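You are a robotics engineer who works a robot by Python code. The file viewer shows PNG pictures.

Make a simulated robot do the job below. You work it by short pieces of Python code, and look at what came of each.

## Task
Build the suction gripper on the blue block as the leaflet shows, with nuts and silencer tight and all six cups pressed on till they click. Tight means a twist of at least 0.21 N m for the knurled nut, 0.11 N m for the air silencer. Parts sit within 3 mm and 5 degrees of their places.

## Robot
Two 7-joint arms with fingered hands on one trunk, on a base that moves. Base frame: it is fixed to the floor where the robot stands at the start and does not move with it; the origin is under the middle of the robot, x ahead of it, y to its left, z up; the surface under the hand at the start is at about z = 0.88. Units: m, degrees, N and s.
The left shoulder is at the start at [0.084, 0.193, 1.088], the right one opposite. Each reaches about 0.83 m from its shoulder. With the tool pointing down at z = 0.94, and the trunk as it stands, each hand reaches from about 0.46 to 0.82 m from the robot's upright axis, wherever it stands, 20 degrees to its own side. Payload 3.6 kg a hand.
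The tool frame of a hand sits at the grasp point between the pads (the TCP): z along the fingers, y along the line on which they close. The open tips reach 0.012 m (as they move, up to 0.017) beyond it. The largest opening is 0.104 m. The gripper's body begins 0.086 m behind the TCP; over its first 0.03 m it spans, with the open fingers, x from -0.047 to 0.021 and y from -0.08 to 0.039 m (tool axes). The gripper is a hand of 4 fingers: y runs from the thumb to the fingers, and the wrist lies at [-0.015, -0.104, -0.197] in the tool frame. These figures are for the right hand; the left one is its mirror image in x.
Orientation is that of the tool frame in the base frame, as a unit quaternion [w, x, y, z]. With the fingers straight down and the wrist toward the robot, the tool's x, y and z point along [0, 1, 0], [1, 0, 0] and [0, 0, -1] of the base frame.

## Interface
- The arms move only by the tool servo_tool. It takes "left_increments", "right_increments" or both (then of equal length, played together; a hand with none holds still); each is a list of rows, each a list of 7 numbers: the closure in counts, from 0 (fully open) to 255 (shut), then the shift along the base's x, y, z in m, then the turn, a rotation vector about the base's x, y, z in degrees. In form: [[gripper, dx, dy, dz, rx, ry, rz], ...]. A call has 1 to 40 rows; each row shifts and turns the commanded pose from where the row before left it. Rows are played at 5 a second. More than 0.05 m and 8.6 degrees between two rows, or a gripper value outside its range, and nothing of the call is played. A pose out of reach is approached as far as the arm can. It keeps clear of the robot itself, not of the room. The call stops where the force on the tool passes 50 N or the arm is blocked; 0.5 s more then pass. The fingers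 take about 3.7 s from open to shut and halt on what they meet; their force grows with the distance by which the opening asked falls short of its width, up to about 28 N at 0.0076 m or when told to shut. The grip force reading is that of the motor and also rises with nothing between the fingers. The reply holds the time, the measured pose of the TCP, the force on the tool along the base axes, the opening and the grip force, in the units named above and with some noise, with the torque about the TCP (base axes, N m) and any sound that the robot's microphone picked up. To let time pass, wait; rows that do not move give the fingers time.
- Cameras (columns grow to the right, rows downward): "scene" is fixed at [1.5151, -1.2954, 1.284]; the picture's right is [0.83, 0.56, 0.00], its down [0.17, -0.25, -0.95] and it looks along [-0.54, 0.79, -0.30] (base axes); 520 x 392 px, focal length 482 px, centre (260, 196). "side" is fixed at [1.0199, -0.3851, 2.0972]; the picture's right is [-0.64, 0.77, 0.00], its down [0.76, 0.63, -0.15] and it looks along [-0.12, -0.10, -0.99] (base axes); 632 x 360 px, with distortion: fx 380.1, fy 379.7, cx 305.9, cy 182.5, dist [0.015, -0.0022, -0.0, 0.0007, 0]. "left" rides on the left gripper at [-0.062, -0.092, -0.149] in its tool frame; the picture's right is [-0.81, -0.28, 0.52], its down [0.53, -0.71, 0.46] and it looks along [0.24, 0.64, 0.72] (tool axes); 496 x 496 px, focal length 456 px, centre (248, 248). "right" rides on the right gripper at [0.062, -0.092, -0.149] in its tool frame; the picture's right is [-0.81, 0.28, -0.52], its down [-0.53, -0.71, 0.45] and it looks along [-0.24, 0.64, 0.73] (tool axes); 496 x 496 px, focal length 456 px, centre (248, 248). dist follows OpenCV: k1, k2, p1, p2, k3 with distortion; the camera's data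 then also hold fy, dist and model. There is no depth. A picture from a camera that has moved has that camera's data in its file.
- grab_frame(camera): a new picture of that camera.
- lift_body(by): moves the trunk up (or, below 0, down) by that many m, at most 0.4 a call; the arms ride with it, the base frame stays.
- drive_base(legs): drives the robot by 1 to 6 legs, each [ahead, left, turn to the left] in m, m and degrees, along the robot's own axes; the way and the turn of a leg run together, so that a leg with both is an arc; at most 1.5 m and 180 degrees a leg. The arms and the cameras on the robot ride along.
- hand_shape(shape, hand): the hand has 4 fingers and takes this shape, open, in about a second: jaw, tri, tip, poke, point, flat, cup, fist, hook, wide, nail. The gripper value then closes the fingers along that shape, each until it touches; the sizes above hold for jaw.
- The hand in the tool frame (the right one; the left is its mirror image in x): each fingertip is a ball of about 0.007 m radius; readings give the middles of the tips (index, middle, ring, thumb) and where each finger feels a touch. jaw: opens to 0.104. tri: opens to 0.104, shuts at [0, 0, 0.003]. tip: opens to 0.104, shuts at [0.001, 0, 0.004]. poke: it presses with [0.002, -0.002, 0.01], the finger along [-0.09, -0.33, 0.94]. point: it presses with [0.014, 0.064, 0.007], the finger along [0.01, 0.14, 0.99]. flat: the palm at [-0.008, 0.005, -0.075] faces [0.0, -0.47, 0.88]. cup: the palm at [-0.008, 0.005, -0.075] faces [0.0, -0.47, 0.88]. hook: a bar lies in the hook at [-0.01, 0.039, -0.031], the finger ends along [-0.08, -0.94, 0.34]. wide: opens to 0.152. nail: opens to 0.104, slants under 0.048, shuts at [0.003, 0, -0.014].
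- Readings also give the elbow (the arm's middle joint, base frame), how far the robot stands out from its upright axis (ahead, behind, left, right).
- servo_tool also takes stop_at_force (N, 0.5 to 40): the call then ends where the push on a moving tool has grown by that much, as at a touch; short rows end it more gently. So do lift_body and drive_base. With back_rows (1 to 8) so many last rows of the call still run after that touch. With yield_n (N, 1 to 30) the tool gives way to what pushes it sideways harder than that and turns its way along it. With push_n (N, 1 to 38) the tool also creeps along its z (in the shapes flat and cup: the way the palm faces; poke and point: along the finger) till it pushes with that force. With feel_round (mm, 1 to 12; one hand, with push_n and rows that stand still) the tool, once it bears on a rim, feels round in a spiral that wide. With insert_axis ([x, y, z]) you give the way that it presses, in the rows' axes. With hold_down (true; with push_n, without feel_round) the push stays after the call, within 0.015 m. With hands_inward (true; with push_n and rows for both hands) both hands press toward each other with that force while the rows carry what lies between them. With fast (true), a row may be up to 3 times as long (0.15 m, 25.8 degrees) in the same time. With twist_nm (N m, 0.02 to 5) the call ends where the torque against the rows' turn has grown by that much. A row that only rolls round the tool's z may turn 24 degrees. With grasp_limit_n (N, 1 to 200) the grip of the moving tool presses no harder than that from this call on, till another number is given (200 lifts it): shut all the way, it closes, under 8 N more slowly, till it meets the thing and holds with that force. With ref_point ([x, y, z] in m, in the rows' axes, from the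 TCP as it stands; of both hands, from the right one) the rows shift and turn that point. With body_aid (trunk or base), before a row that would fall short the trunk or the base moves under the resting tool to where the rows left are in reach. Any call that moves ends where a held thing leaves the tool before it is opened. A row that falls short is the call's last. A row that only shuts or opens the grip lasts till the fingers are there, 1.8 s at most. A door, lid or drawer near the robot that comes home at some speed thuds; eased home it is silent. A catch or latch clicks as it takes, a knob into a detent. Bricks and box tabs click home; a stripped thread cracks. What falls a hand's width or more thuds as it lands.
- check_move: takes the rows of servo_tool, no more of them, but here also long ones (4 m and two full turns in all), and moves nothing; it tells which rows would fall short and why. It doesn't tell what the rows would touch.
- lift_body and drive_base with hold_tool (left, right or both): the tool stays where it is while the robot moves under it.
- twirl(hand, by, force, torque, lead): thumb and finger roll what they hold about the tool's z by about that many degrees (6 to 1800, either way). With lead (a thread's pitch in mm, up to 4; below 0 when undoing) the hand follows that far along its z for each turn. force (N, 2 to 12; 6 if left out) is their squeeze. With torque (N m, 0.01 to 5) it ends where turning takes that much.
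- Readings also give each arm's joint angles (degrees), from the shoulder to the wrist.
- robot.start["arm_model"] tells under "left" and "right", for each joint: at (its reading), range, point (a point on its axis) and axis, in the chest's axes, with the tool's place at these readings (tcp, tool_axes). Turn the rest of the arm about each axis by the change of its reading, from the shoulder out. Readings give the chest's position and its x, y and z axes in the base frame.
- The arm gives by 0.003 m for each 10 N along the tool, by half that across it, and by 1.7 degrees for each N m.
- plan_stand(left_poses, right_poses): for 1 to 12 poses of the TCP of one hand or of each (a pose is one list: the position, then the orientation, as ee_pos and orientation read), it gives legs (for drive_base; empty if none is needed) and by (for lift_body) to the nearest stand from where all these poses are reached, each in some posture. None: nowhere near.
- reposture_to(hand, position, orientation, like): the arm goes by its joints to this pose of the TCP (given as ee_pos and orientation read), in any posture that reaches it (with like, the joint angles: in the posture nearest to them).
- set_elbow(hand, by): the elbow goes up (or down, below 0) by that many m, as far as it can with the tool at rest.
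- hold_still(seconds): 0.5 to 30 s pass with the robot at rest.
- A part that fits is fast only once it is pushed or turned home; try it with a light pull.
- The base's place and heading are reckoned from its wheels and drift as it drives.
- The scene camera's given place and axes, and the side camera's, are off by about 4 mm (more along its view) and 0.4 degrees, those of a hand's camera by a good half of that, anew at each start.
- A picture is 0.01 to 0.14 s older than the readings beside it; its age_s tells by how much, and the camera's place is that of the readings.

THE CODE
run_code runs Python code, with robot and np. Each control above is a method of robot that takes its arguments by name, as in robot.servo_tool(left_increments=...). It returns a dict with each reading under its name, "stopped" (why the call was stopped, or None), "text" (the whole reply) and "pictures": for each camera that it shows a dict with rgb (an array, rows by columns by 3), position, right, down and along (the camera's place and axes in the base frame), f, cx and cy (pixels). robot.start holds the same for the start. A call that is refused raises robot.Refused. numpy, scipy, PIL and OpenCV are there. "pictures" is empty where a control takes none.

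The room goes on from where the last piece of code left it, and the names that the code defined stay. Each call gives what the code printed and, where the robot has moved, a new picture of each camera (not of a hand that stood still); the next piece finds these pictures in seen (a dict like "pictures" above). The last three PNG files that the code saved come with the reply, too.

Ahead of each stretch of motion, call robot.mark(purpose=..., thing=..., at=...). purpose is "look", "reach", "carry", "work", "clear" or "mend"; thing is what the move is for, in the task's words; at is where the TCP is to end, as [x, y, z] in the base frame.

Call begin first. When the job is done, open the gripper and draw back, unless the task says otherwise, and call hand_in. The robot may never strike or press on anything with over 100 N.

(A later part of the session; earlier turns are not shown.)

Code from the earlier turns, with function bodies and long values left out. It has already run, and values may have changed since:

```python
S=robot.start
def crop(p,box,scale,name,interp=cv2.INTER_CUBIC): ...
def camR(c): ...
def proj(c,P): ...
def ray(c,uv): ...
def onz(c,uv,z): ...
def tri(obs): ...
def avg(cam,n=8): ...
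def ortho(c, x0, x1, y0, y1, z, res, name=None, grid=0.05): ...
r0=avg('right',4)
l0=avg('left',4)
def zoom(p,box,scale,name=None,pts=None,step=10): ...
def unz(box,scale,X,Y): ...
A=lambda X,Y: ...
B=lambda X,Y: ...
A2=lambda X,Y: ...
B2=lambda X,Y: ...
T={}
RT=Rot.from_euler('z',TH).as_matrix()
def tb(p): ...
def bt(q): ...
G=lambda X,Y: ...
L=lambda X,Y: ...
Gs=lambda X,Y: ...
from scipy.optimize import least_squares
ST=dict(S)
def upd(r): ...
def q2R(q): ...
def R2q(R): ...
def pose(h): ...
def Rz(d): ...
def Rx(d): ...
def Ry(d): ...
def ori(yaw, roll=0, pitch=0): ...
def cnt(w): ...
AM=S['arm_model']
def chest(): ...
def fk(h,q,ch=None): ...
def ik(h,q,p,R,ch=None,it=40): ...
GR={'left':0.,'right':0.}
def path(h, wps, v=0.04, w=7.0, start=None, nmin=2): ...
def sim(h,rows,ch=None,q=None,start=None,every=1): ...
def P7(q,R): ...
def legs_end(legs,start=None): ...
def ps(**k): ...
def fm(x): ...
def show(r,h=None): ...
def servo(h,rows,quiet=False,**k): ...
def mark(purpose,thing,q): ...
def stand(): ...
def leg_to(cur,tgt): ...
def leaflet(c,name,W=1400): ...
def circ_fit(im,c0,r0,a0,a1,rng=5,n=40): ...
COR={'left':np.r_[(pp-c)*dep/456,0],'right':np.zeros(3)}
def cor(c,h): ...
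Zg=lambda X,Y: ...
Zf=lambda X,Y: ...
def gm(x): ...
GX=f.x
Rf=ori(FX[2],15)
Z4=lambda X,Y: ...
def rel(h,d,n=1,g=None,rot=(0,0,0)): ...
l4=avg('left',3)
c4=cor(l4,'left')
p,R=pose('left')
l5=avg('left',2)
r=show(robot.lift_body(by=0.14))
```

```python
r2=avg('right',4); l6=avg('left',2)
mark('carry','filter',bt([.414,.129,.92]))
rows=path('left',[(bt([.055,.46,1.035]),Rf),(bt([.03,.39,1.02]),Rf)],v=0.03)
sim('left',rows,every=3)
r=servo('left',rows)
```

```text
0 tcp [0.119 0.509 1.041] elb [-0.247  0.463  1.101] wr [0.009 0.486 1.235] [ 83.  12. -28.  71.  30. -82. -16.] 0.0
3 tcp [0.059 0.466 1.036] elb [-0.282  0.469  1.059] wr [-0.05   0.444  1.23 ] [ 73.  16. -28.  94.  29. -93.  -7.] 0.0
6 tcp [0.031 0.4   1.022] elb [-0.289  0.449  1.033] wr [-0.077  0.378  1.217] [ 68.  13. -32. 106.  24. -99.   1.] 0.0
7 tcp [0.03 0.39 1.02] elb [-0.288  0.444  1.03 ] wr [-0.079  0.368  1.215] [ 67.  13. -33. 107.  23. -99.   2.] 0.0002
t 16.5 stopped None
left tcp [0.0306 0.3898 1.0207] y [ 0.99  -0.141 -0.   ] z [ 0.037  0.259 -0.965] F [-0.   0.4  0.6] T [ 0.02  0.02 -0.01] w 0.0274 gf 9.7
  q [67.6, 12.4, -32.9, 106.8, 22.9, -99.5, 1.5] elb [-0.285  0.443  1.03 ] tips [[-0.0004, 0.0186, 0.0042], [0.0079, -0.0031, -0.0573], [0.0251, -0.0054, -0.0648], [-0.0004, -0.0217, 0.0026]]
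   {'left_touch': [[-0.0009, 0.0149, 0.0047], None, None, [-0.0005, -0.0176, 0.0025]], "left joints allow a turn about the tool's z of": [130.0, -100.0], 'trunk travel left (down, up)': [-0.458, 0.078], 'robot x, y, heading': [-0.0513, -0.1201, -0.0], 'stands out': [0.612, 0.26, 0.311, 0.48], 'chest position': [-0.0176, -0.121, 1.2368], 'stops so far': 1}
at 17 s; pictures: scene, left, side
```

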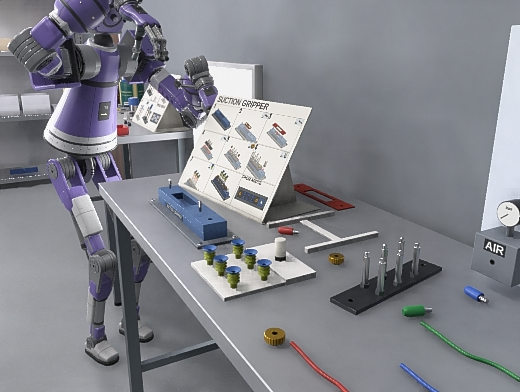

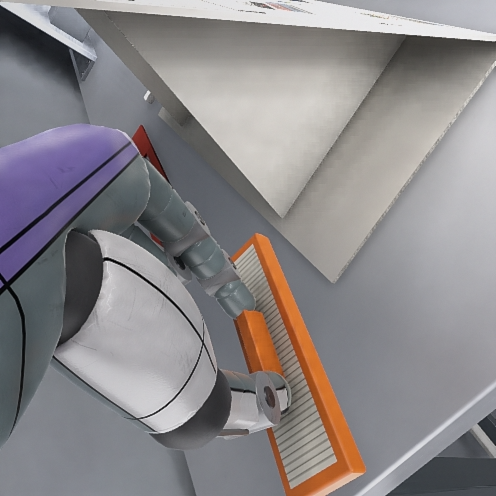

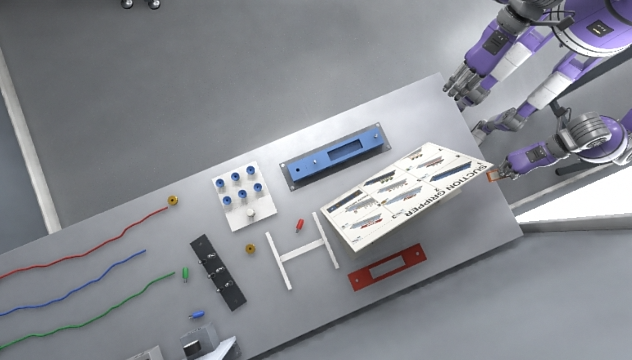

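```python
s0=stand(); w1=(np.array([-.435,-.16]),s0[1]); w2=(np.array([-.04,-.30]),42.)
r=show(robot.drive_base(legs=[leg_to(s0,w1),leg_to(w1,w2)])); print(stand())
```

```text
t 22.4 stopped None
left tcp [0.3366 0.1112 1.022 ] y [ 0.991  0.13  -0.003] z [-0.036  0.255 -0.966] F [-0.  -0.6 -0.4] T [-0.01 -0.02  0.  ] w 0.0268 gf 10.1
  q [67.7, 12.4, -32.8, 106.7, 23.0, -99.5, 1.4] elb [0.015 0.077 1.031] tips [[-0.0004, 0.0186, 0.0042], [0.0079, -0.0031, -0.0573], [0.0253, -0.0044, -0.0657], [-0.0004, -0.0233, 0.0031]]
right tcp [ 0.5058 -0.0954  1.2536] y [0.737 0.676 0.002] z [ 0.004 -0.001 -1.   ] F [-0.   0.5  0.2] T [-0.01 -0.    0.02] w 0.1036 gf 0.1
  q [118.9, 46.5, -56.3, 97.8, -109.2, 102.6, -137.1] elb [ 0.444 -0.404  1.271] tips [[0.0061, 0.0585, 0.0032], [-0.0115, 0.0591, 0.0042], [-0.0278, 0.0586, 0.0], [-0.0004, -0.0596, 0.0017]]
   {'left_touch': [[0.0004, 0.0145, 0.004], None, None, [-0.0012, -0.017, 0.0037]], 'trunk travel left (down, up)': [-0.458, 0.078], 'robot x, y, heading': [0.1275, -0.6532, 15.6], 'stands out': [0.611, 0.26, 0.311, 0.48], 'chest position': [0.1641, -0.6425, 1.2371], 'stops so far': 1}
(array([-0.0346, -0.2992]), np.float64(42.45198536613983))
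at 22 s; pictures: scene, right, left, side
```

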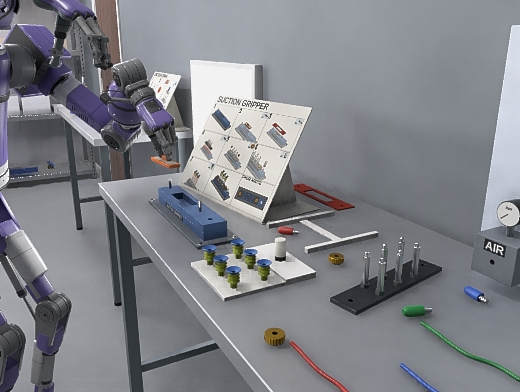

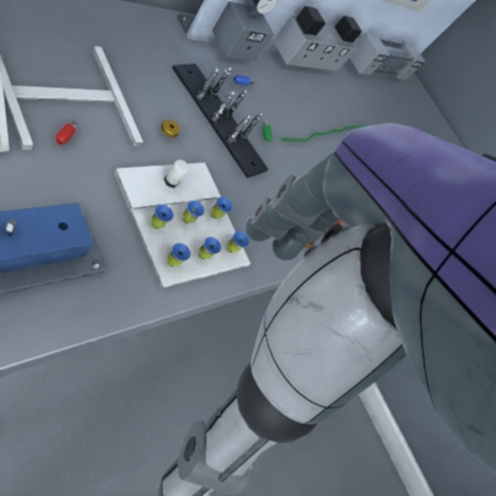

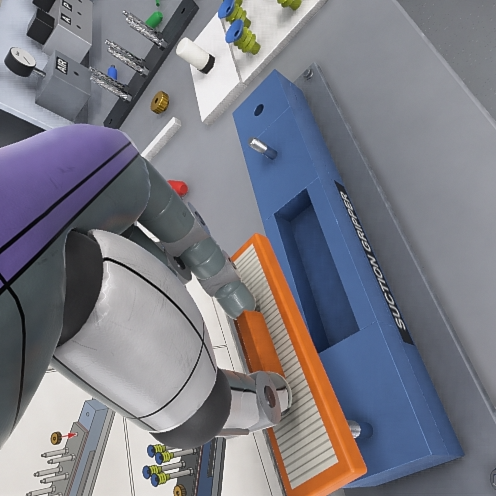

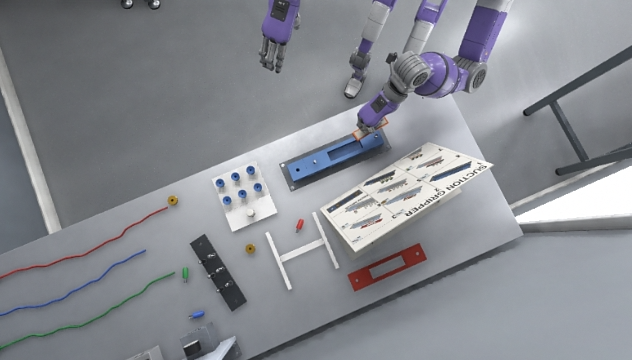

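```python
l7=avg('left',4); r3=avg('right',4); P7l=pose('left'); sc2=avg('scene',4); sd2=avg('side',4)
zoom(l7,(220,55,400,275),6,'a.png')
zoom(l7,(270,275,480,496),6,'b.png')
```

```text
at 22 s; pictures: a.png, b.png
```

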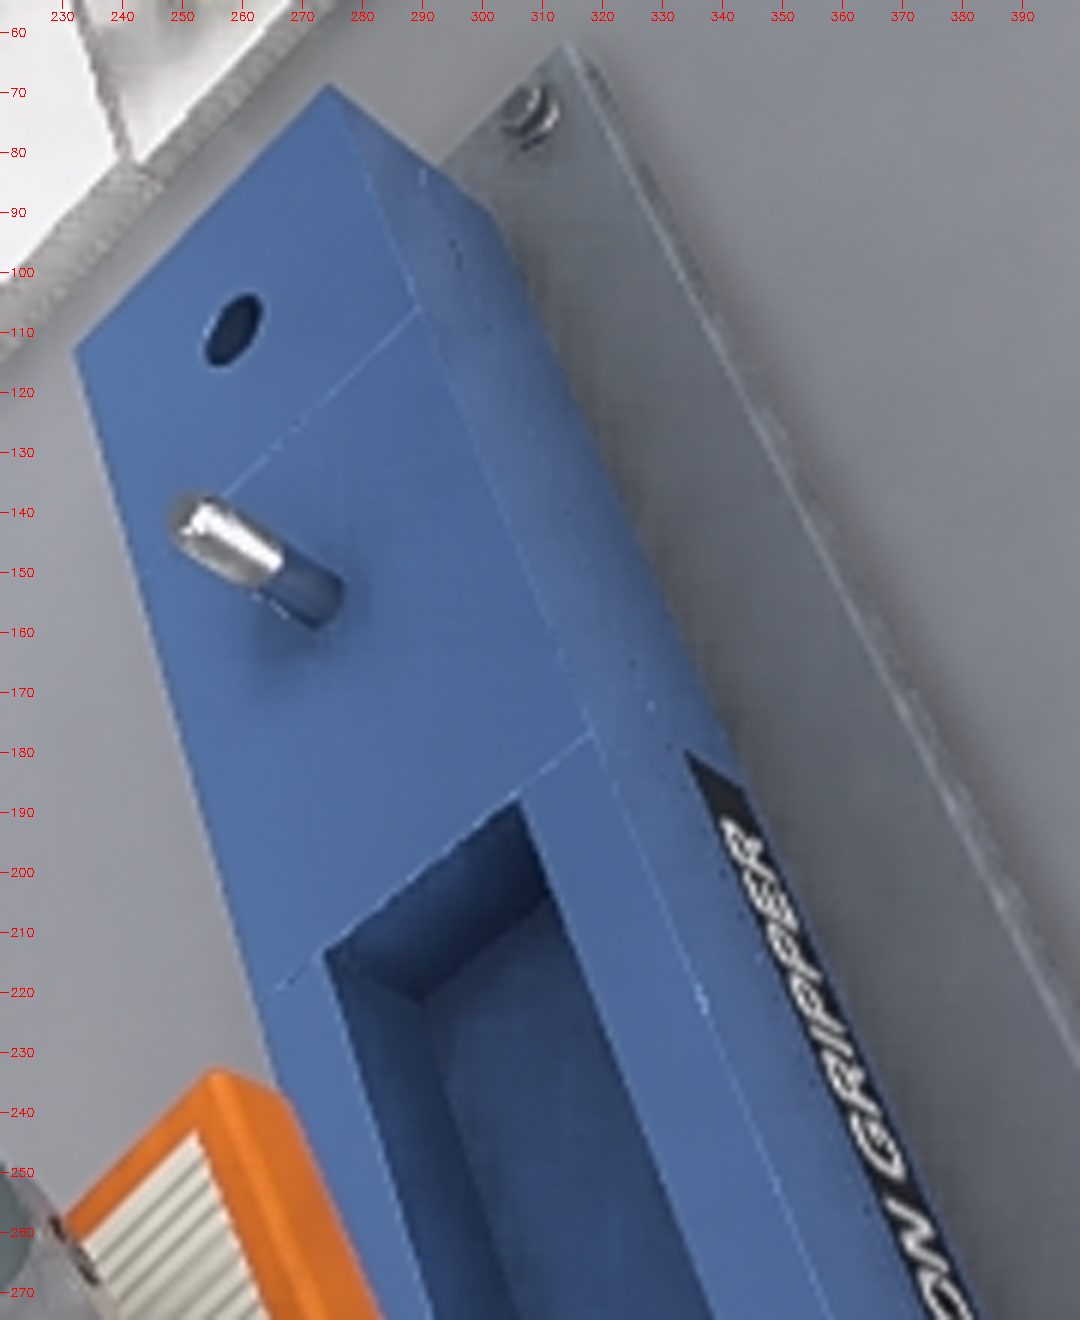

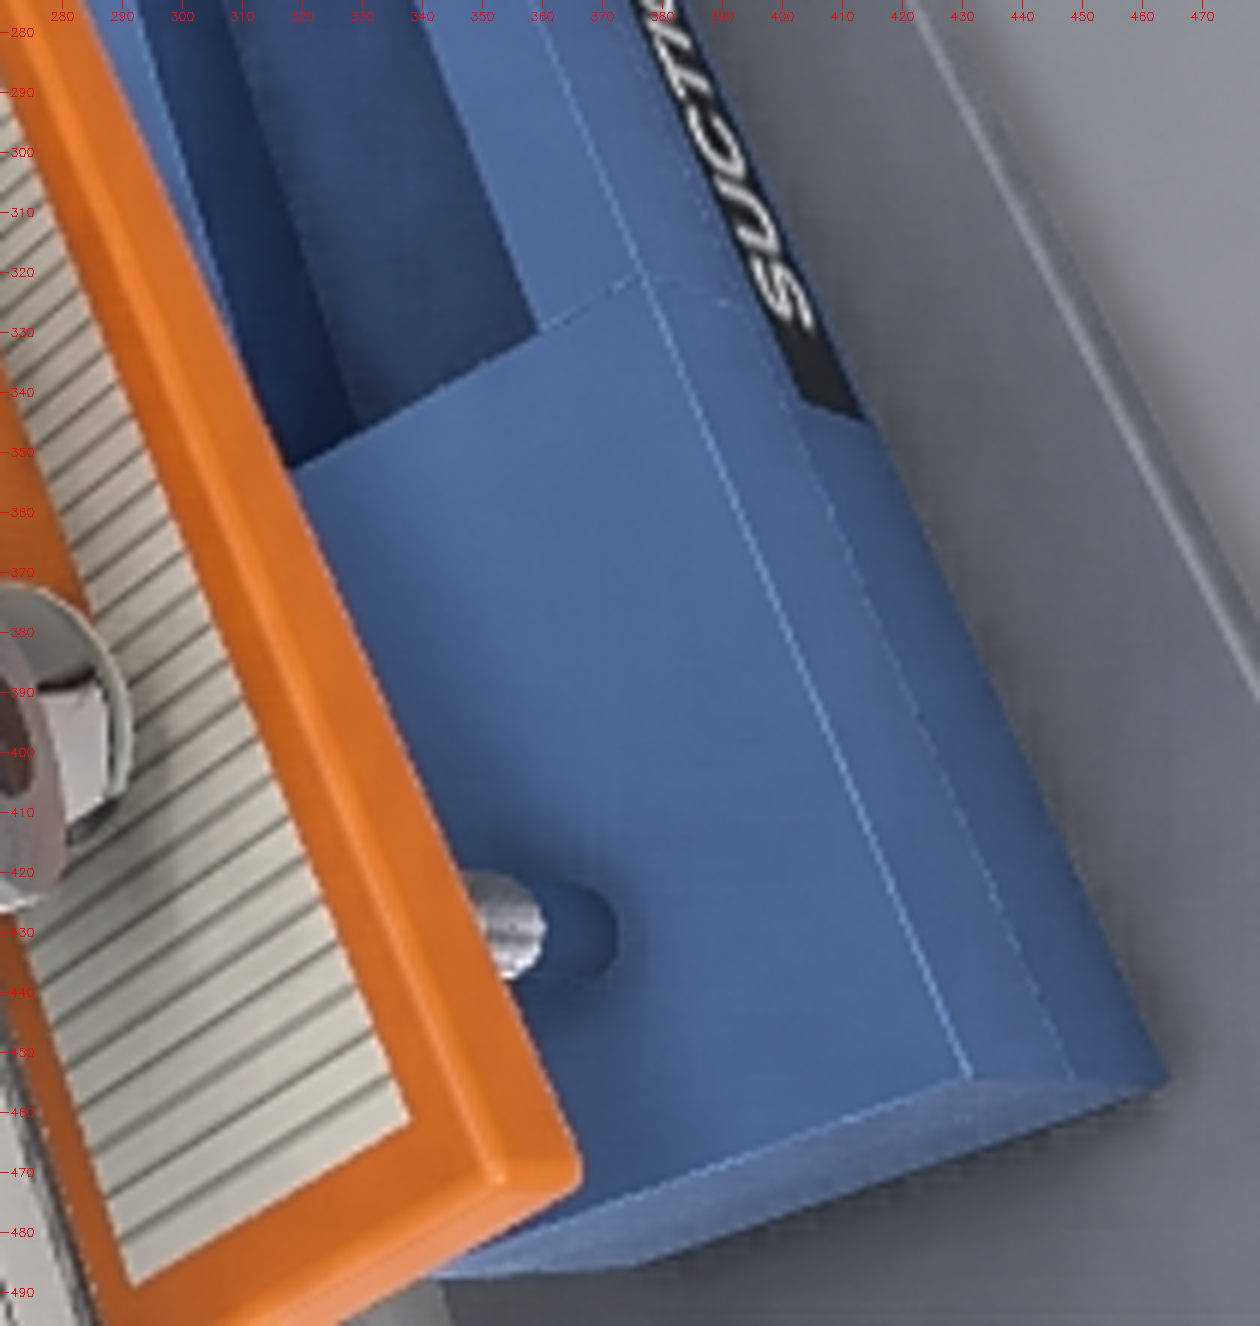

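```python
# mean camera-in-tool pose, so that pictures can be tied to the tool's pose
CT={'left':dict(position=np.array([-.0618,-.0921,-.1494]),R=None),'right':dict(position=np.array([.0618,-.0921,-.1494]),R=None)}
def orth(M): U,_,V=np.linalg.svd(M); return U@V
def camtool(c,P): return P[1].T@(c['position']-P[0]), camR(c)@P[1]
for c,P in [(l7,P7l),(l0,(np.array(S['left_ee_pos']),q2R(S['left_orientation']))),(r0,(np.array(S['right_ee_pos']),q2R(S['right_orientation']))),(r3,pose('right'))]: print(*camtool(c,P))
Za=lambda X,Y:unz((220,55),6,X,Y); Zb=lambda X,Y:unz((270,275),6,X,Y)
ob=np.array([Za(331,84),Za(73,351),Za(518,800),Za(323,952),Zb(539,331),Zb(972,1078),Za(492,213),Zb(1168,1082),Za(420,1003),Za(234,330)])
def bm(x):
    u,v,yaw,z,e,W,pl,pw,H,D,ho=x
    Q=np.array([[e,-W,0],[e,W,0],[pl,-pw,0],[pl,pw,0],[-pl,-pw,0],[-.125,-W,0],[e,-W,-H],[-.125,-W,-H],[pl,pw,-D],[ho,0,0]])
    return bt(Q@Rz(yaw).T+[u,v,z])
COR['left']=np.array([.0029,-.0012,0]); c7=cor(l7,'left')
f=least_squares(lambda x:(proj(c7,bm(x))-ob).ravel(),[.414,.129,0,.925,.187,.03,.056,.016,.038,.02,.163]); print('block',f.x,np.abs(f.fun).max()); BX=f.x
# filter in the hand, 6 dof
def fl(x,wl=.0515,ww=.0115): 
    Lh,Wh,H=x
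    return np.array([[Lh,-Wh,0],[Lh,-Wh,-H],[-Lh,-Wh,0],[-Lh,-Wh,-H],[wl,-ww,0],[-wl,-ww,0],[-wl,ww,0]])
ofh=np.array([Za(217,1062),Za(286,1096),Zb(501,1186),Zb(590,1183),Za(197,1130),Zb(411,1119),Zb(131,1287)])
p,R=P7l; zt=p[2]-(.9016-.889)
f=least_squares(lambda x:(proj(c7,bt(fl(x[3:6],*x[6:8])@Rz(x[2]).T+[x[0],x[1],zt]))-ofh).ravel(),[.336,.111,7,.055,.015,.008,.0515,.0115]); print('filter',f.x,np.abs(f.fun).max())
FH=(R.T@(bt([f.x[0],f.x[1],zt])-p), R.T@RT@Rz(f.x[2])); print(FH)
```

```text
[-0.0635 -0.0932 -0.1486] [[-0.8087 -0.2758  0.5197]
 [ 0.5347 -0.7128  0.4537]
 [ 0.2453  0.6448  0.7239]]
[-0.0623 -0.0922 -0.1496] [[-0.8096 -0.273   0.5196]
 [ 0.5328 -0.7132  0.4556]
 [ 0.2462  0.6457  0.7228]]
[ 0.0593 -0.0898 -0.1502] [[-0.8104  0.2765 -0.5166]
 [-0.5333 -0.7132  0.455 ]
 [-0.2426  0.6442  0.7253]]
[ 0.061  -0.0917 -0.1495] [[-0.8121  0.2755 -0.5142]
 [-0.5311 -0.7142  0.456 ]
 [-0.2416  0.6435  0.7263]]
block [0.4135 0.1239 0.172  0.9284 0.1889 0.0279 0.0557 0.0159 0.0362 0.0178 0.1627] 0.4303224282599274
filter [0.333  0.1085 7.0629 0.0555 0.015  0.0087 0.0506 0.0113] 0.7157052448831394
(array([-0.0054, -0.0039,  0.0116]), array([[-0.0065,  0.9664,  0.2571],
       [ 1.    ,  0.0075, -0.0026],
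       [-0.0045,  0.2571, -0.9664]]))
at 22 s; pictures: none, as the robot has not moved
```

```python
CT['left']['R']=orth(np.array([[-.8095,-.2745,.5185],[.533,-.7135,.455],[.245,.6445,.7245]]))
CT['right']['R']=orth(np.array([[-.8100,.2750,-.5175],[-.533,-.7135,.455],[-.244,.6445,.7248]]))
def hcam(c,h,P=None):
    # camera tied to the measured tool pose, with the mount's correction
    p,R=P or pose(h); d=dict(c); M=CT[h]['R']@R.T
    d['right'],d['down'],d['along']=M; d['position']=p+R@CT[h]['position']+COR[h]@M; d['P']=(p,R); return d
def shot(h,n=3): return hcam(avg(h,n),h)
p,R=P7l
Rp=Rz(BX[2]-f.x[2])@R; pp=bt([BX[0],BX[1],.942])-Rp@FH[0]
mark('carry','filter',pp-[0,0,.024])
r=servo('left',path('left',[(pp+RT@[-.008,-.001,.03],Rp),(pp,Rp)],v=0.022))
l8=shot('left',4)
zoom(l8,(215,200,420,496),4.5,'a.png',pts=proj(l8,bm(BX)))
```

```text
t 24.3 stopped None
left tcp [0.4172 0.1258 0.9536] y [ 1.     0.013 -0.005] z [-0.008  0.262 -0.965] F [-0.1 -0.  -0.5] T [-0.01 -0.02 -0.03] w 0.0268 gf 9.3
  q [73.1, 9.9, -42.7, 82.2, 27.5, -77.2, -3.9] elb [0.041 0.077 1.049] tips [[-0.0004, 0.0186, 0.0042], [0.0079, -0.0031, -0.0573], [0.0253, -0.0044, -0.0657], [-0.0004, -0.0233, 0.0031]]
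   {'left_touch': [[0.0003, 0.0147, 0.0033], None, None, [0.0002, -0.017, 0.0024]], "left joints allow a turn about the tool's z of": [70.0, -110.0], 'trunk travel left (down, up)': [-0.458, 0.078], 'robot x, y, heading': [0.1278, -0.6534, 15.6], 'stands out': [0.658, 0.26, 0.3, 0.48], 'chest position': [0.1645, -0.643, 1.2376], 'stops so far': 1}
at 24 s; pictures: scene, left, side, a.png
```

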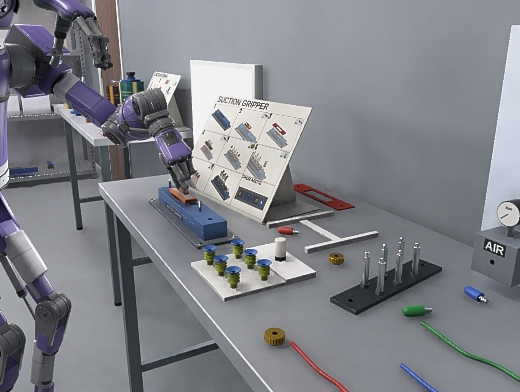

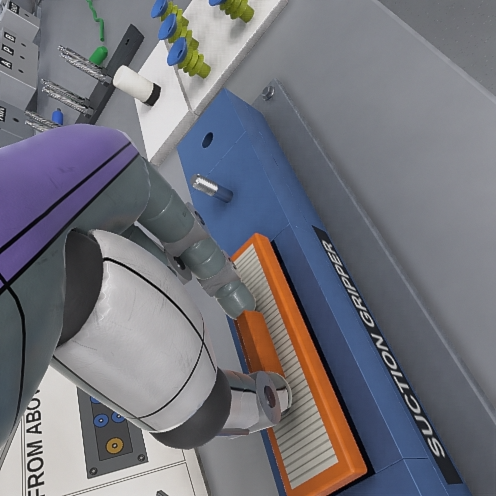

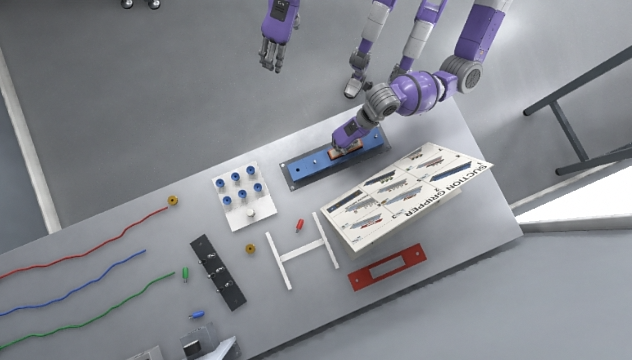

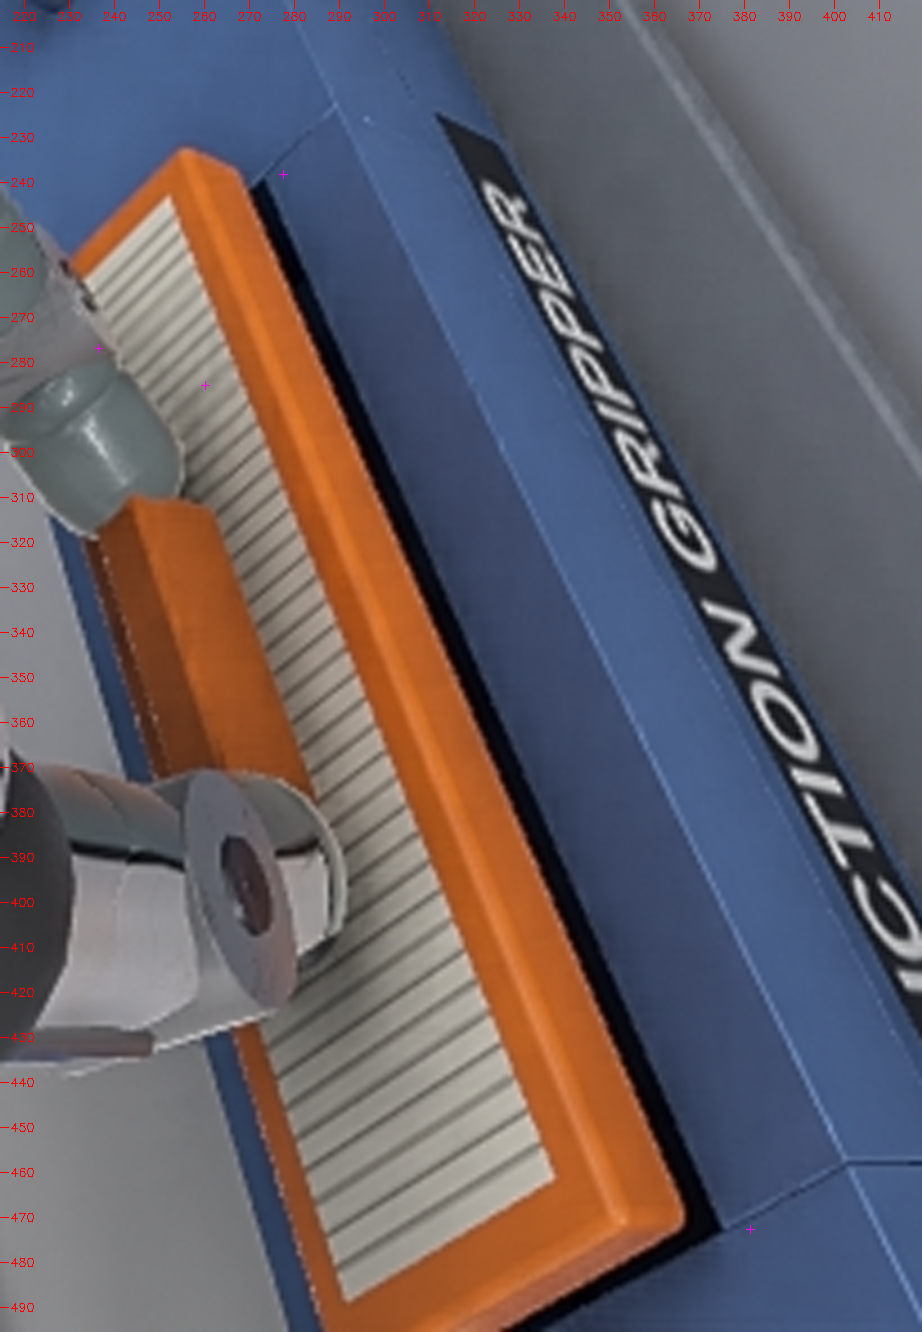

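```python
Z8=lambda X,Y:unz((215,200),4.5,X,Y)
o8=np.array([Z8(264,180),Z8(723,1231),Z8(337,106),Z8(846,1164)])
def b8(x): return bt(np.array([[.056,-.016,0],[-.056,-.016,0],[.056,-.028,0],[-.056,-.028,0]])@Rz(x[2]).T+[x[0],x[1],x[3]])
fb=least_squares(lambda x:(proj(l8,b8(x))-o8).ravel(),BX[:4]); print(fb.x,np.abs(fb.fun).max())
p,R=pose('left')
for dz in(0,.0015):
    zt=p[2]-(.9016-.889)+dz
    ff=least_squares(lambda x:(proj(l8,bt(fl(x[3:6],*x[6:8])@Rz(x[2]).T+[x[0],x[1],zt]))-ofh).ravel(),[.41,.12,0,.055,.015,.008,.0515,.0115]); print('filter',zt,ff.x,np.abs(ff.fun).max())
```

```text
[0.4144 0.1263 0.2805 0.9287] 0.4143728010683958
filter 0.9410000000000001 [0.4149 0.1257 0.3289 0.0558 0.0151 0.0088 0.0509 0.0114] 0.7375605779830892
filter 0.9425 [0.414  0.1246 0.3289 0.0552 0.015  0.0087 0.0504 0.0113] 0.7375615111348566
at 24 s; pictures: none, as the robot has not moved
```

```python
r=servo('left',rel('left',[0,.0013,-.002],1)+rel('left',[0,0,-.024],8),stop_at_force=3)
l9=shot('left',3)
zoom(l9,(205,200,420,496),4,'a.png')
```

```text
t 26.9 stopped stopped in row 9 (left hand): the force on the tool changed by as much as was asked; the commanded pose now lies on the row's line, as far along as the tool got
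left tcp [0.4185 0.1279 0.9275] y [ 1.     0.013 -0.002] z [-0.005  0.263 -0.965] F [-0.3  0.5  1. ] T [-0.01 -0.03 -0.02] w 0.0268 gf 9.9
  q [71.2, 9.7, -43.3, 80.0, 26.5, -73.6, -4.5] elb [0.038 0.072 1.041] tips [[-0.0004, 0.0186, 0.0042], [0.0079, -0.0031, -0.0573], [0.0253, -0.0044, -0.0657], [0.0001, -0.0214, 0.0037]]
   {'left_touch': [[-0.0001, 0.0158, 0.0043], None, None, [-0.0003, -0.0163, 0.0032]], "left joints allow a turn about the tool's z of": [60.0, -110.0], 'trunk travel left (down, up)': [-0.458, 0.078], 'robot x, y, heading': [0.1278, -0.6534, 15.6], 'stands out': [0.661, 0.26, 0.3, 0.48], 'chest position': [0.1644, -0.6429, 1.2376], 'stops so far': 1, 'stopped in row 9 (left hand)': "the force on the tool changed by as much as was asked; the commanded pose now lies on the row's line, as far along as the tool got"}
at 27 s; pictures: scene, left, side, a.png
```

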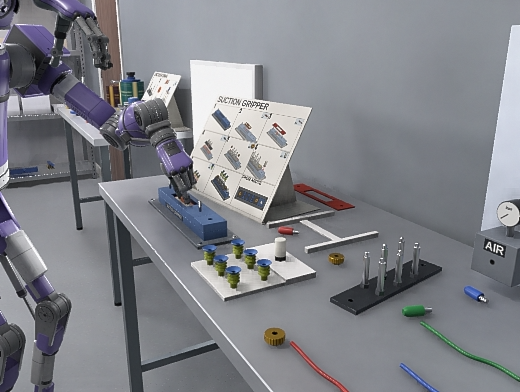

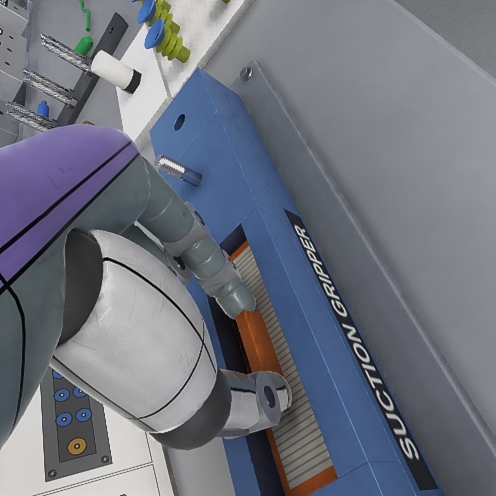

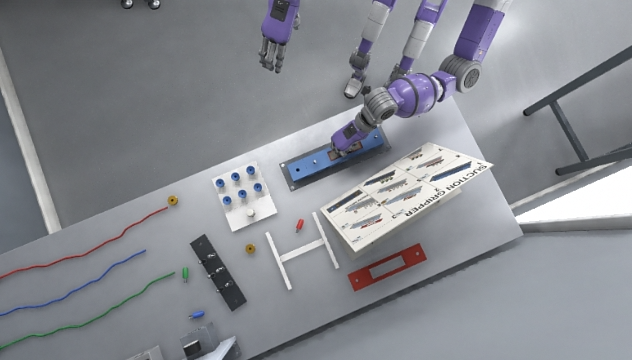

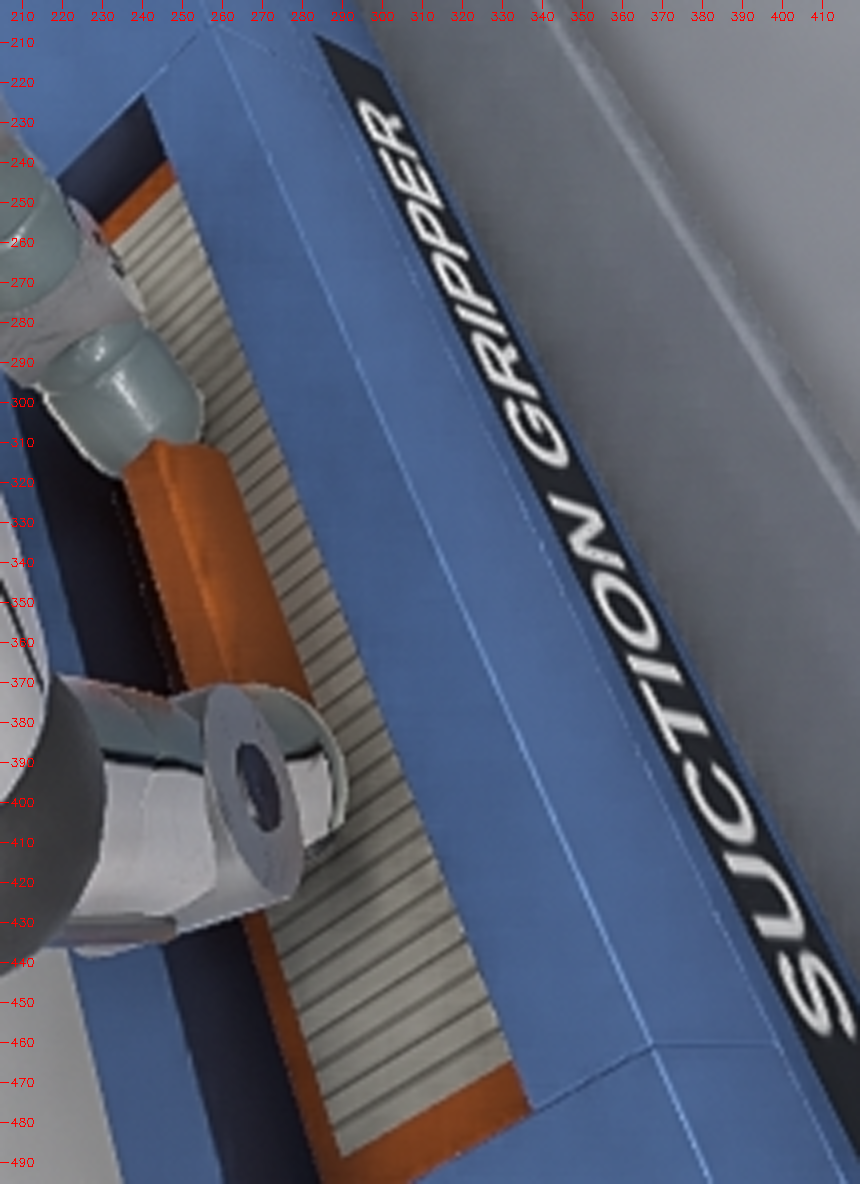

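```python
def chest_at(st,h=0.14):
    (p,hd)=st; x=np.interp(h,[0,.14,.218],[.066,.036,.012]); z=1.1+h*.98; pit=np.interp(h,[0,.14,.218],[33.3,22.2,14])
    Rb=RT@Rz(hd); return bt([p[0],p[1],0])+Rb@[x,0,z], Rb@Ry(pit)
def sols(h,q,R,ch,n=14,flip=False):
    out=[]; p=bt(q)
    for a in np.linspace(0,1,n):
        q0=np.array([60+50*a,-5+75*a,-15-80*a,90,5+80*a,-80,0])
        s,e=ik(h,q0,p,R,ch,it=60)
        if e<1e-3:
            pts=fk(h,s,ch)[2]; rg=np.array(AM[h]['range']); out.append((np.minimum(s-rg[:,0],rg[:,1]-s).min(),s,tb(pts[3]),tb(pts[5])))
    return out
def survey(st,h,items):
    ch=chest_at(st,h); print('stand',st,h)
    for name,hand,q,R in items:
        o=sols(hand,q,R,ch,6)
        if not o: print('  ',name,'NONE'); continue
        b=max(o,key=lambda t:t[0]); print('  ',name,len(o),'margin %.0f'%b[0],b[1].round(0),'elb',b[2].round(2),'wr',b[3].round(2))
items=[('drag0','right',[.59,.47,.885],ori(130)),('drag1','right',[.81,.46,.885],ori(120)),('gpick','right',[.67,.495,.885],ori(90)),('gplace','right',[.4166,.107,.935],ori(90)),
('ppick','right',[.9325,.323,.93],ori(10)),('ppick2','right',[.9325,.323,.93],ori(190)),('pplace','right',[.4166,.13,1.0],ori(90)),('park','left',[.25,-.02,1.0],ori(55)),('nutB','left',[.8126,.2965,.895],ori(45)),('nutL','left',[.312,.13,.95],ori(90)),('nutA','right',[.9825,.057,.895],ori(100)),('nutR','right',[.521,.13,.95],ori(90)),('cup','right',[.367,.147,1.02],ori(180)),('cupT','right',[.82,.07,.91],ori(180))]
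survey(((.62,-.27),110),.14,items); survey(((.65,-.25),103),.14,items)
```

```text
stand ((0.62, -0.27), 110) 0.14
   drag0 6 margin 39 [ 82.  20. -37.  41.  52. -55. -17.] elb [0.78 0.13 1.1 ] wr [0.67 0.4  1.08]
   drag1 6 margin 54 [ 93.  56. -87.  56.  98. -37. -15.] elb [0.94 0.11 1.17] wr [0.88 0.38 1.08]
   gpick 6 margin 46 [ 91.  32. -75.  48.  48. -52.  46.] elb [0.83 0.14 1.14] wr [0.69 0.39 1.08]
   gplace 6 margin 9 [ 100.    7.  -97.  109.   44. -106.  120.] elb [0.69 0.14 1.16] wr [0.43 0.   1.13]
   ppick 6 margin 19 [103.  70. -97.  93.  56. -96. 126.] elb [1.   0.07 1.21] wr [0.83 0.29 1.13]
   ppick2 6 margin 28 [  97.   67.  -88.   45.  131.  -87. -108.] elb [0.99 0.08 1.19] wr [1.03 0.36 1.13]
   pplace 4 margin 10 [ 110.    9.  -94.  109.   54. -105.  117.] elb [0.69 0.15 1.21] wr [0.43 0.03 1.2 ]
   park 6 margin 14 [108.  93. -92. 130. 100. -50. -24.] elb [ 0.12 -0.38  1.23] wr [ 0.18 -0.1   1.2 ]
   nutB NONE
   nutL 6 margin 22 [102.  59. -94. 122.  49. -57.  55.] elb [ 0.12 -0.2   1.19] wr [0.3  0.03 1.15]
   nutA 6 margin 11 [  80.  130. -114.  133.    5.  -12.   78.] elb [ 1.08 -0.22  1.32] wr [ 1.02 -0.04  1.09]
   nutR 6 margin 9 [ 101.   27.  -97.  128.   43. -106.  118.] elb [0.79 0.15 1.17] wr [0.54 0.03 1.15]
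   cup 6 margin 44 [108.  21. -87.  97.  82. -55.   6.] elb [0.76 0.16 1.21] wr [0.47 0.16 1.22]
   cupT 6 margin 13 [ 100.  108. -108.  131.  109.  -43.  -66.] elb [ 1.09 -0.11  1.23] wr [0.92 0.08 1.11]
stand ((0.65, -0.25), 103) 0.14
   drag0 6 margin 29 [ 97.  12. -85.  31.  87. -41. -11.] elb [0.8  0.15 1.15] wr [0.67 0.4  1.08]
   drag1 6 margin 56 [ 87.  44. -71.  58.  79. -44.  -7.] elb [0.97 0.11 1.13] wr [0.88 0.38 1.08]
   gpick 6 margin 40 [ 99.  19. -94.  42.  58. -48.  52.] elb [0.83 0.15 1.16] wr [0.69 0.39 1.08]
   gplace 6 margin 11 [ 100.   -7.  -98.   99.   44. -104.  117.] elb [0.69 0.12 1.16] wr [0.43 0.   1.13]
   ppick 6 margin 14 [ 103.   58.  -96.   93.   56. -101.  130.] elb [1.03 0.09 1.2 ] wr [0.83 0.29 1.13]
   ppick2 6 margin 32 [ 97.  61. -86.  55. 126. -83. -99.] elb [1.04 0.07 1.19] wr [1.03 0.36 1.13]
   pplace 4 margin 12 [ 110.   -5.  -94.   99.   54. -103.  115.] elb [0.7  0.13 1.22] wr [0.43 0.03 1.2 ]
   park 6 margin 15 [110. 110. -96. 129. 107. -52. -36.] elb [ 0.17 -0.38  1.23] wr [ 0.18 -0.1   1.2 ]
   nutB 6 margin 6 [ 95. -17. -94.  52.  66. -45.  17.] elb [0.5  0.06 1.14] wr [0.73 0.23 1.09]
   nutL 6 margin 16 [ 84.  76. -76. 128.  49. -56.  48.] elb [ 0.14 -0.21  1.19] wr [0.3  0.03 1.15]
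   nutA 6 margin 4 [  72.  121. -106.  140.   -2.  -22.   86.] elb [ 1.12 -0.2   1.31] wr [ 1.02 -0.04  1.09]
   nutR 6 margin 9 [ 101.   13.  -97.  120.   44. -106.  118.] elb [0.8  0.15 1.17] wr [0.54 0.03 1.15]
   cup 6 margin 29 [107.   6. -86.  87.  82. -56.   5.] elb [0.76 0.15 1.21] wr [0.47 0.16 1.22]
   cupT 6 margin 9 [ -3.  52.  18. 135.  85. -80. -50.] elb [ 1.08 -0.15  1.05] wr [0.92 0.08 1.11]
at 27 s; pictures: none, as the robot has not moved
```

```python
p,R=pose('left'); park=bt([.09,.15,1.02])
mark('clear','filter',park)
g=cnt(.046)
rows=rel('left',[0,0,0],1,g=g); GR['left']=g
rows+=path('left',[(p+RT@[-.002,-.004,.035],R),(bt([.34,.11,1.01]),R),(park,ori(-3,8))],v=0.04)
r=servo('left',rows)
pr=np.array([.502,-.186,1.03]); Rr=ori(62.5)
for o in sols('right',pr,Rr,chest(),8): print(o[0].round(0),o[1].round(0),o[2].round(2),o[3].round(2))
```

```text
t 30.5 stopped None
left tcp [0.0899 0.1515 1.0221] y [ 0.998 -0.055  0.007] z [ 0.015  0.136 -0.991] F [-0.8 -0.3  0.1] T [ 0.02 -0.01  0.01] w 0.047 gf 0.0
  q [31.9, 52.3, 7.4, 134.7, 69.9, -90.0, -9.5] elb [-0.247  0.108  1.049] tips [[0.0003, 0.0302, 0.0045], [0.0079, -0.0032, -0.0474], [0.0253, -0.0067, -0.0559], [-0.001, -0.0313, 0.0027]]
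   {"left joints allow a turn about the tool's z of": [200.0, -20.0], 'trunk travel left (down, up)': [-0.458, 0.078], 'robot x, y, heading': [0.1278, -0.6534, 15.6], 'stands out': [0.612, 0.26, 0.521, 0.48], 'chest position': [0.1644, -0.6429, 1.2376], 'stops so far': 1}
0.0 [  50.   22.   14.  120.   38. -115.  -11.] [ 0.34 -0.38  0.99] [ 0.47 -0.29  1.23]
8.0 [  48.   32.    8.  120.   47. -107.   -2.] [ 0.35 -0.43  1.01] [ 0.47 -0.29  1.23]
22.0 [ 47.  48.  -2. 120.  58. -93.   9.] [ 0.38 -0.5   1.05] [ 0.47 -0.29  1.23]
24.0 [ 53.  66. -20. 120.  67. -76.  18.] [ 0.4  -0.55  1.13] [ 0.47 -0.29  1.23]
24.0 [ 70.  75. -42. 120.  71. -65.  22.] [ 0.4  -0.56  1.18] [ 0.47 -0.29  1.23]
24.0 [ 85.  78. -61. 120.  73. -61.  24.] [ 0.4  -0.57  1.2 ] [ 0.47 -0.29  1.23]
24.0 [ 99.  79. -76. 120.  74. -58.  25.] [ 0.4  -0.57  1.22] [ 0.47 -0.29  1.23]
24.0 [111.  80. -89. 120.  75. -55.  25.] [ 0.4  -0.57  1.23] [ 0.47 -0.29  1.23]
at 30 s; pictures: scene, left, side
```

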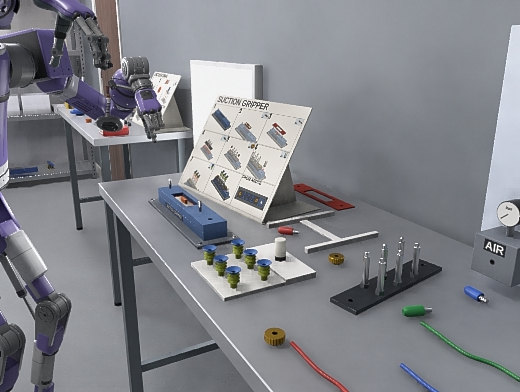

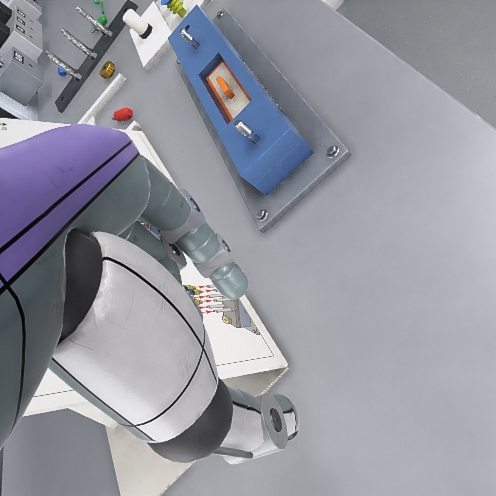

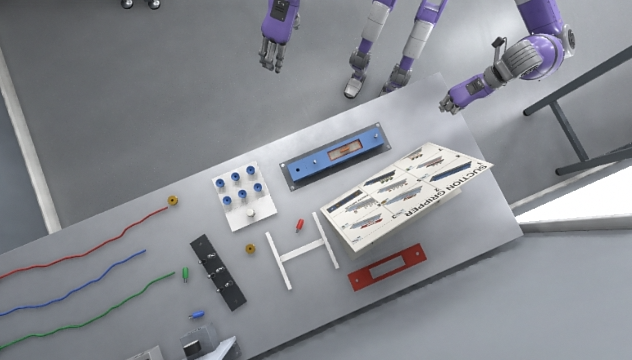

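```python
l10=shot('left',3)
mark('reach','gasket',bt([.59,.47,.89]))
try:
    r=show(robot.reposture_to(hand='right',position=[float(a) for a in bt(pr)],orientation=R2q(Rr),like=[80,76,-55,120,72,-62,23]),'right')
except robot.Refused as e: print('refused',e)
```

```text
t 35.1 stopped None
right tcp [ 0.5022 -0.1861  1.0302] y [ 0.456  0.89  -0.002] z [-0.004  0.    -1.   ] F [ 0.7 -1.1 -0.1] T [ 0.02 -0.01 -0.01] w 0.1036 gf 0.0
  q [78.8, 77.0, -53.0, 119.9, 72.7, -62.5, 22.5] elb [ 0.403 -0.567  1.192] tips [[0.0061, 0.0585, 0.0032], [-0.0115, 0.0591, 0.0042], [-0.0278, 0.0586, 0.0], [-0.0004, -0.0596, 0.0017]]
   {'trunk travel left (down, up)': [-0.458, 0.078], 'robot x, y, heading': [0.1278, -0.6534, 15.6], 'stands out': [0.549, 0.26, 0.521, 0.563], 'chest position': [0.1644, -0.6441, 1.2366], 'stops so far': 1}
at 35 s; pictures: scene, right, side
```

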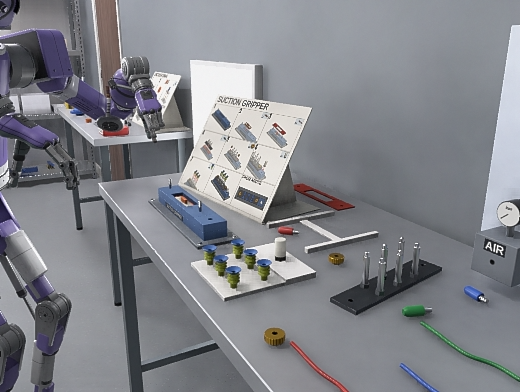

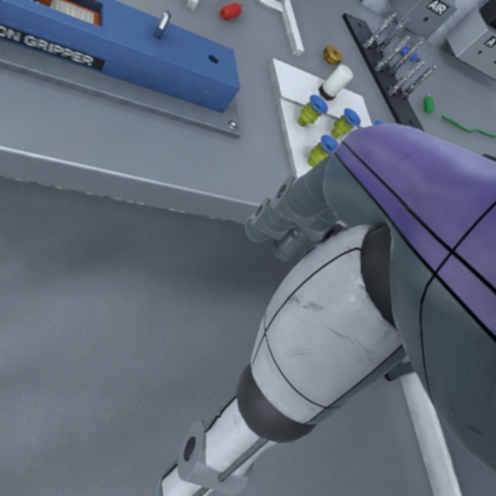

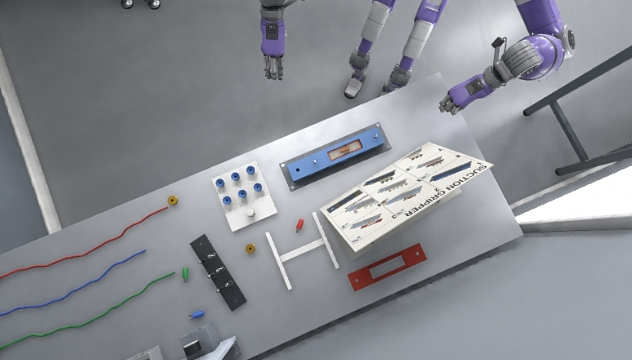

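```python
r4=shot('right',3)
s0=stand(); wA=(np.array([.62,-.275]),110.)
r=show(robot.drive_base(legs=[leg_to(s0,wA)])); print(stand())
```

```text
t 41.5 stopped None
left tcp [0.2691 0.0083 1.023 ] y [0.435 0.901 0.002] z [-0.122  0.061 -0.991] F [ 0.5 -0.7  0.5] T [ 0.02  0.02 -0.01] w 0.047 gf 0.1
  q [32.2, 52.4, 7.2, 134.7, 69.9, -90.3, -9.3] elb [ 0.178 -0.321  1.047] tips [[0.0003, 0.0302, 0.0045], [0.0079, -0.0032, -0.0474], [0.0253, -0.0067, -0.0559], [-0.001, -0.0313, 0.0027]]
right tcp [0.7378 0.257  1.0306] y [-0.644  0.765  0.002] z [-0.001  0.002 -1.   ] F [0.4 0.4 0.5] T [-0.02  0.04  0.02] w 0.1036 gf 0.2
  q [78.8, 76.9, -53.0, 119.9, 72.6, -62.5, 22.5] elb [1.05 0.02 1.19] tips [[0.0061, 0.0585, 0.0032], [-0.0115, 0.0591, 0.0042], [-0.0278, 0.0586, 0.0], [-0.0004, -0.0596, 0.0017]]
   {'trunk travel left (down, up)': [-0.458, 0.078], 'robot x, y, heading': [0.7327, -0.9381, 82.9], 'stands out': [0.549, 0.26, 0.52, 0.563], 'chest position': [0.7383, -0.9021, 1.2372], 'stops so far': 1, 'cut short': 'leg 1'}
(array([ 0.634, -0.28 ]), np.float64(109.75198536613983))
at 41 s; pictures: scene, right, left, side
```

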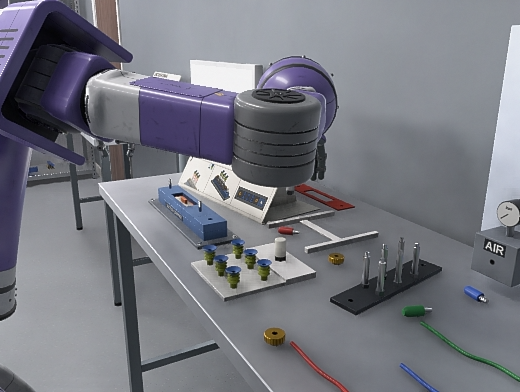

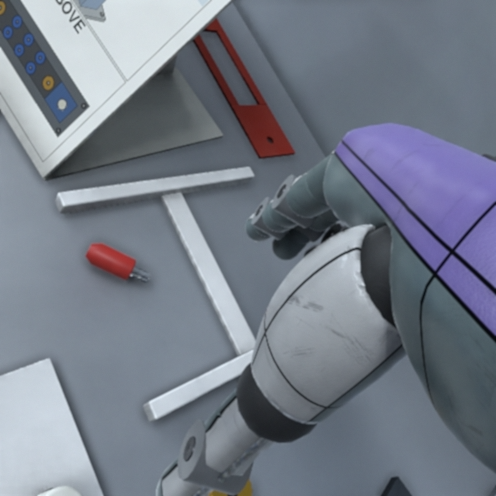

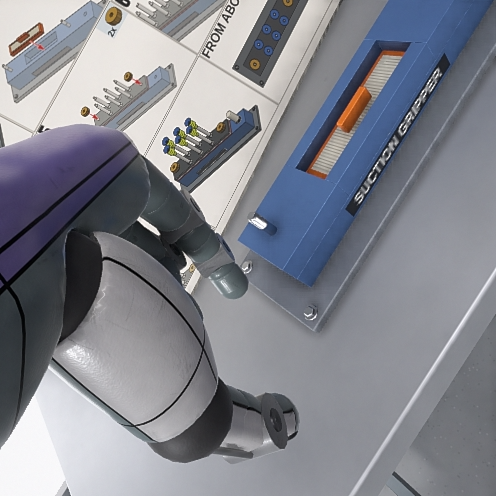

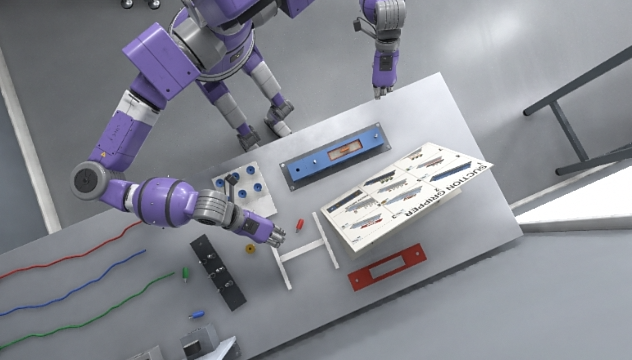

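```python
print(r['text'][-300:])
r5=shot('right',4); l11=shot('left',4)
p,R=pose('right')
zoom(r5,(30,10,310,260),4.5,'a.png',pts=list(proj(r5,gm(GX)))+list(proj(r5,p+np.array(ST['right_fingertips'])@R.T))+list(proj(r5,T['leafBR'])))
zoom(l11,(225,20,440,300),4.5,'b.png',pts=list(proj(l11,bm(BX))))
```

```text
19]
trunk travel left (down, up): [-0.458, 0.078]
robot x, y, heading: [0.7327, -0.9381, 82.9]
stands out: [0.549, 0.26, 0.52, 0.563]
chest position: [0.7383, -0.9021, 1.2372]
chest axes: [[0.115, 0.9186, -0.3781], [-0.9922, 0.1245, 0.0006], [0.0476, 0.3751, 0.9258]]
stops so far: 1
cut short: leg 1
at 41 s; pictures: a.png, b.png
```

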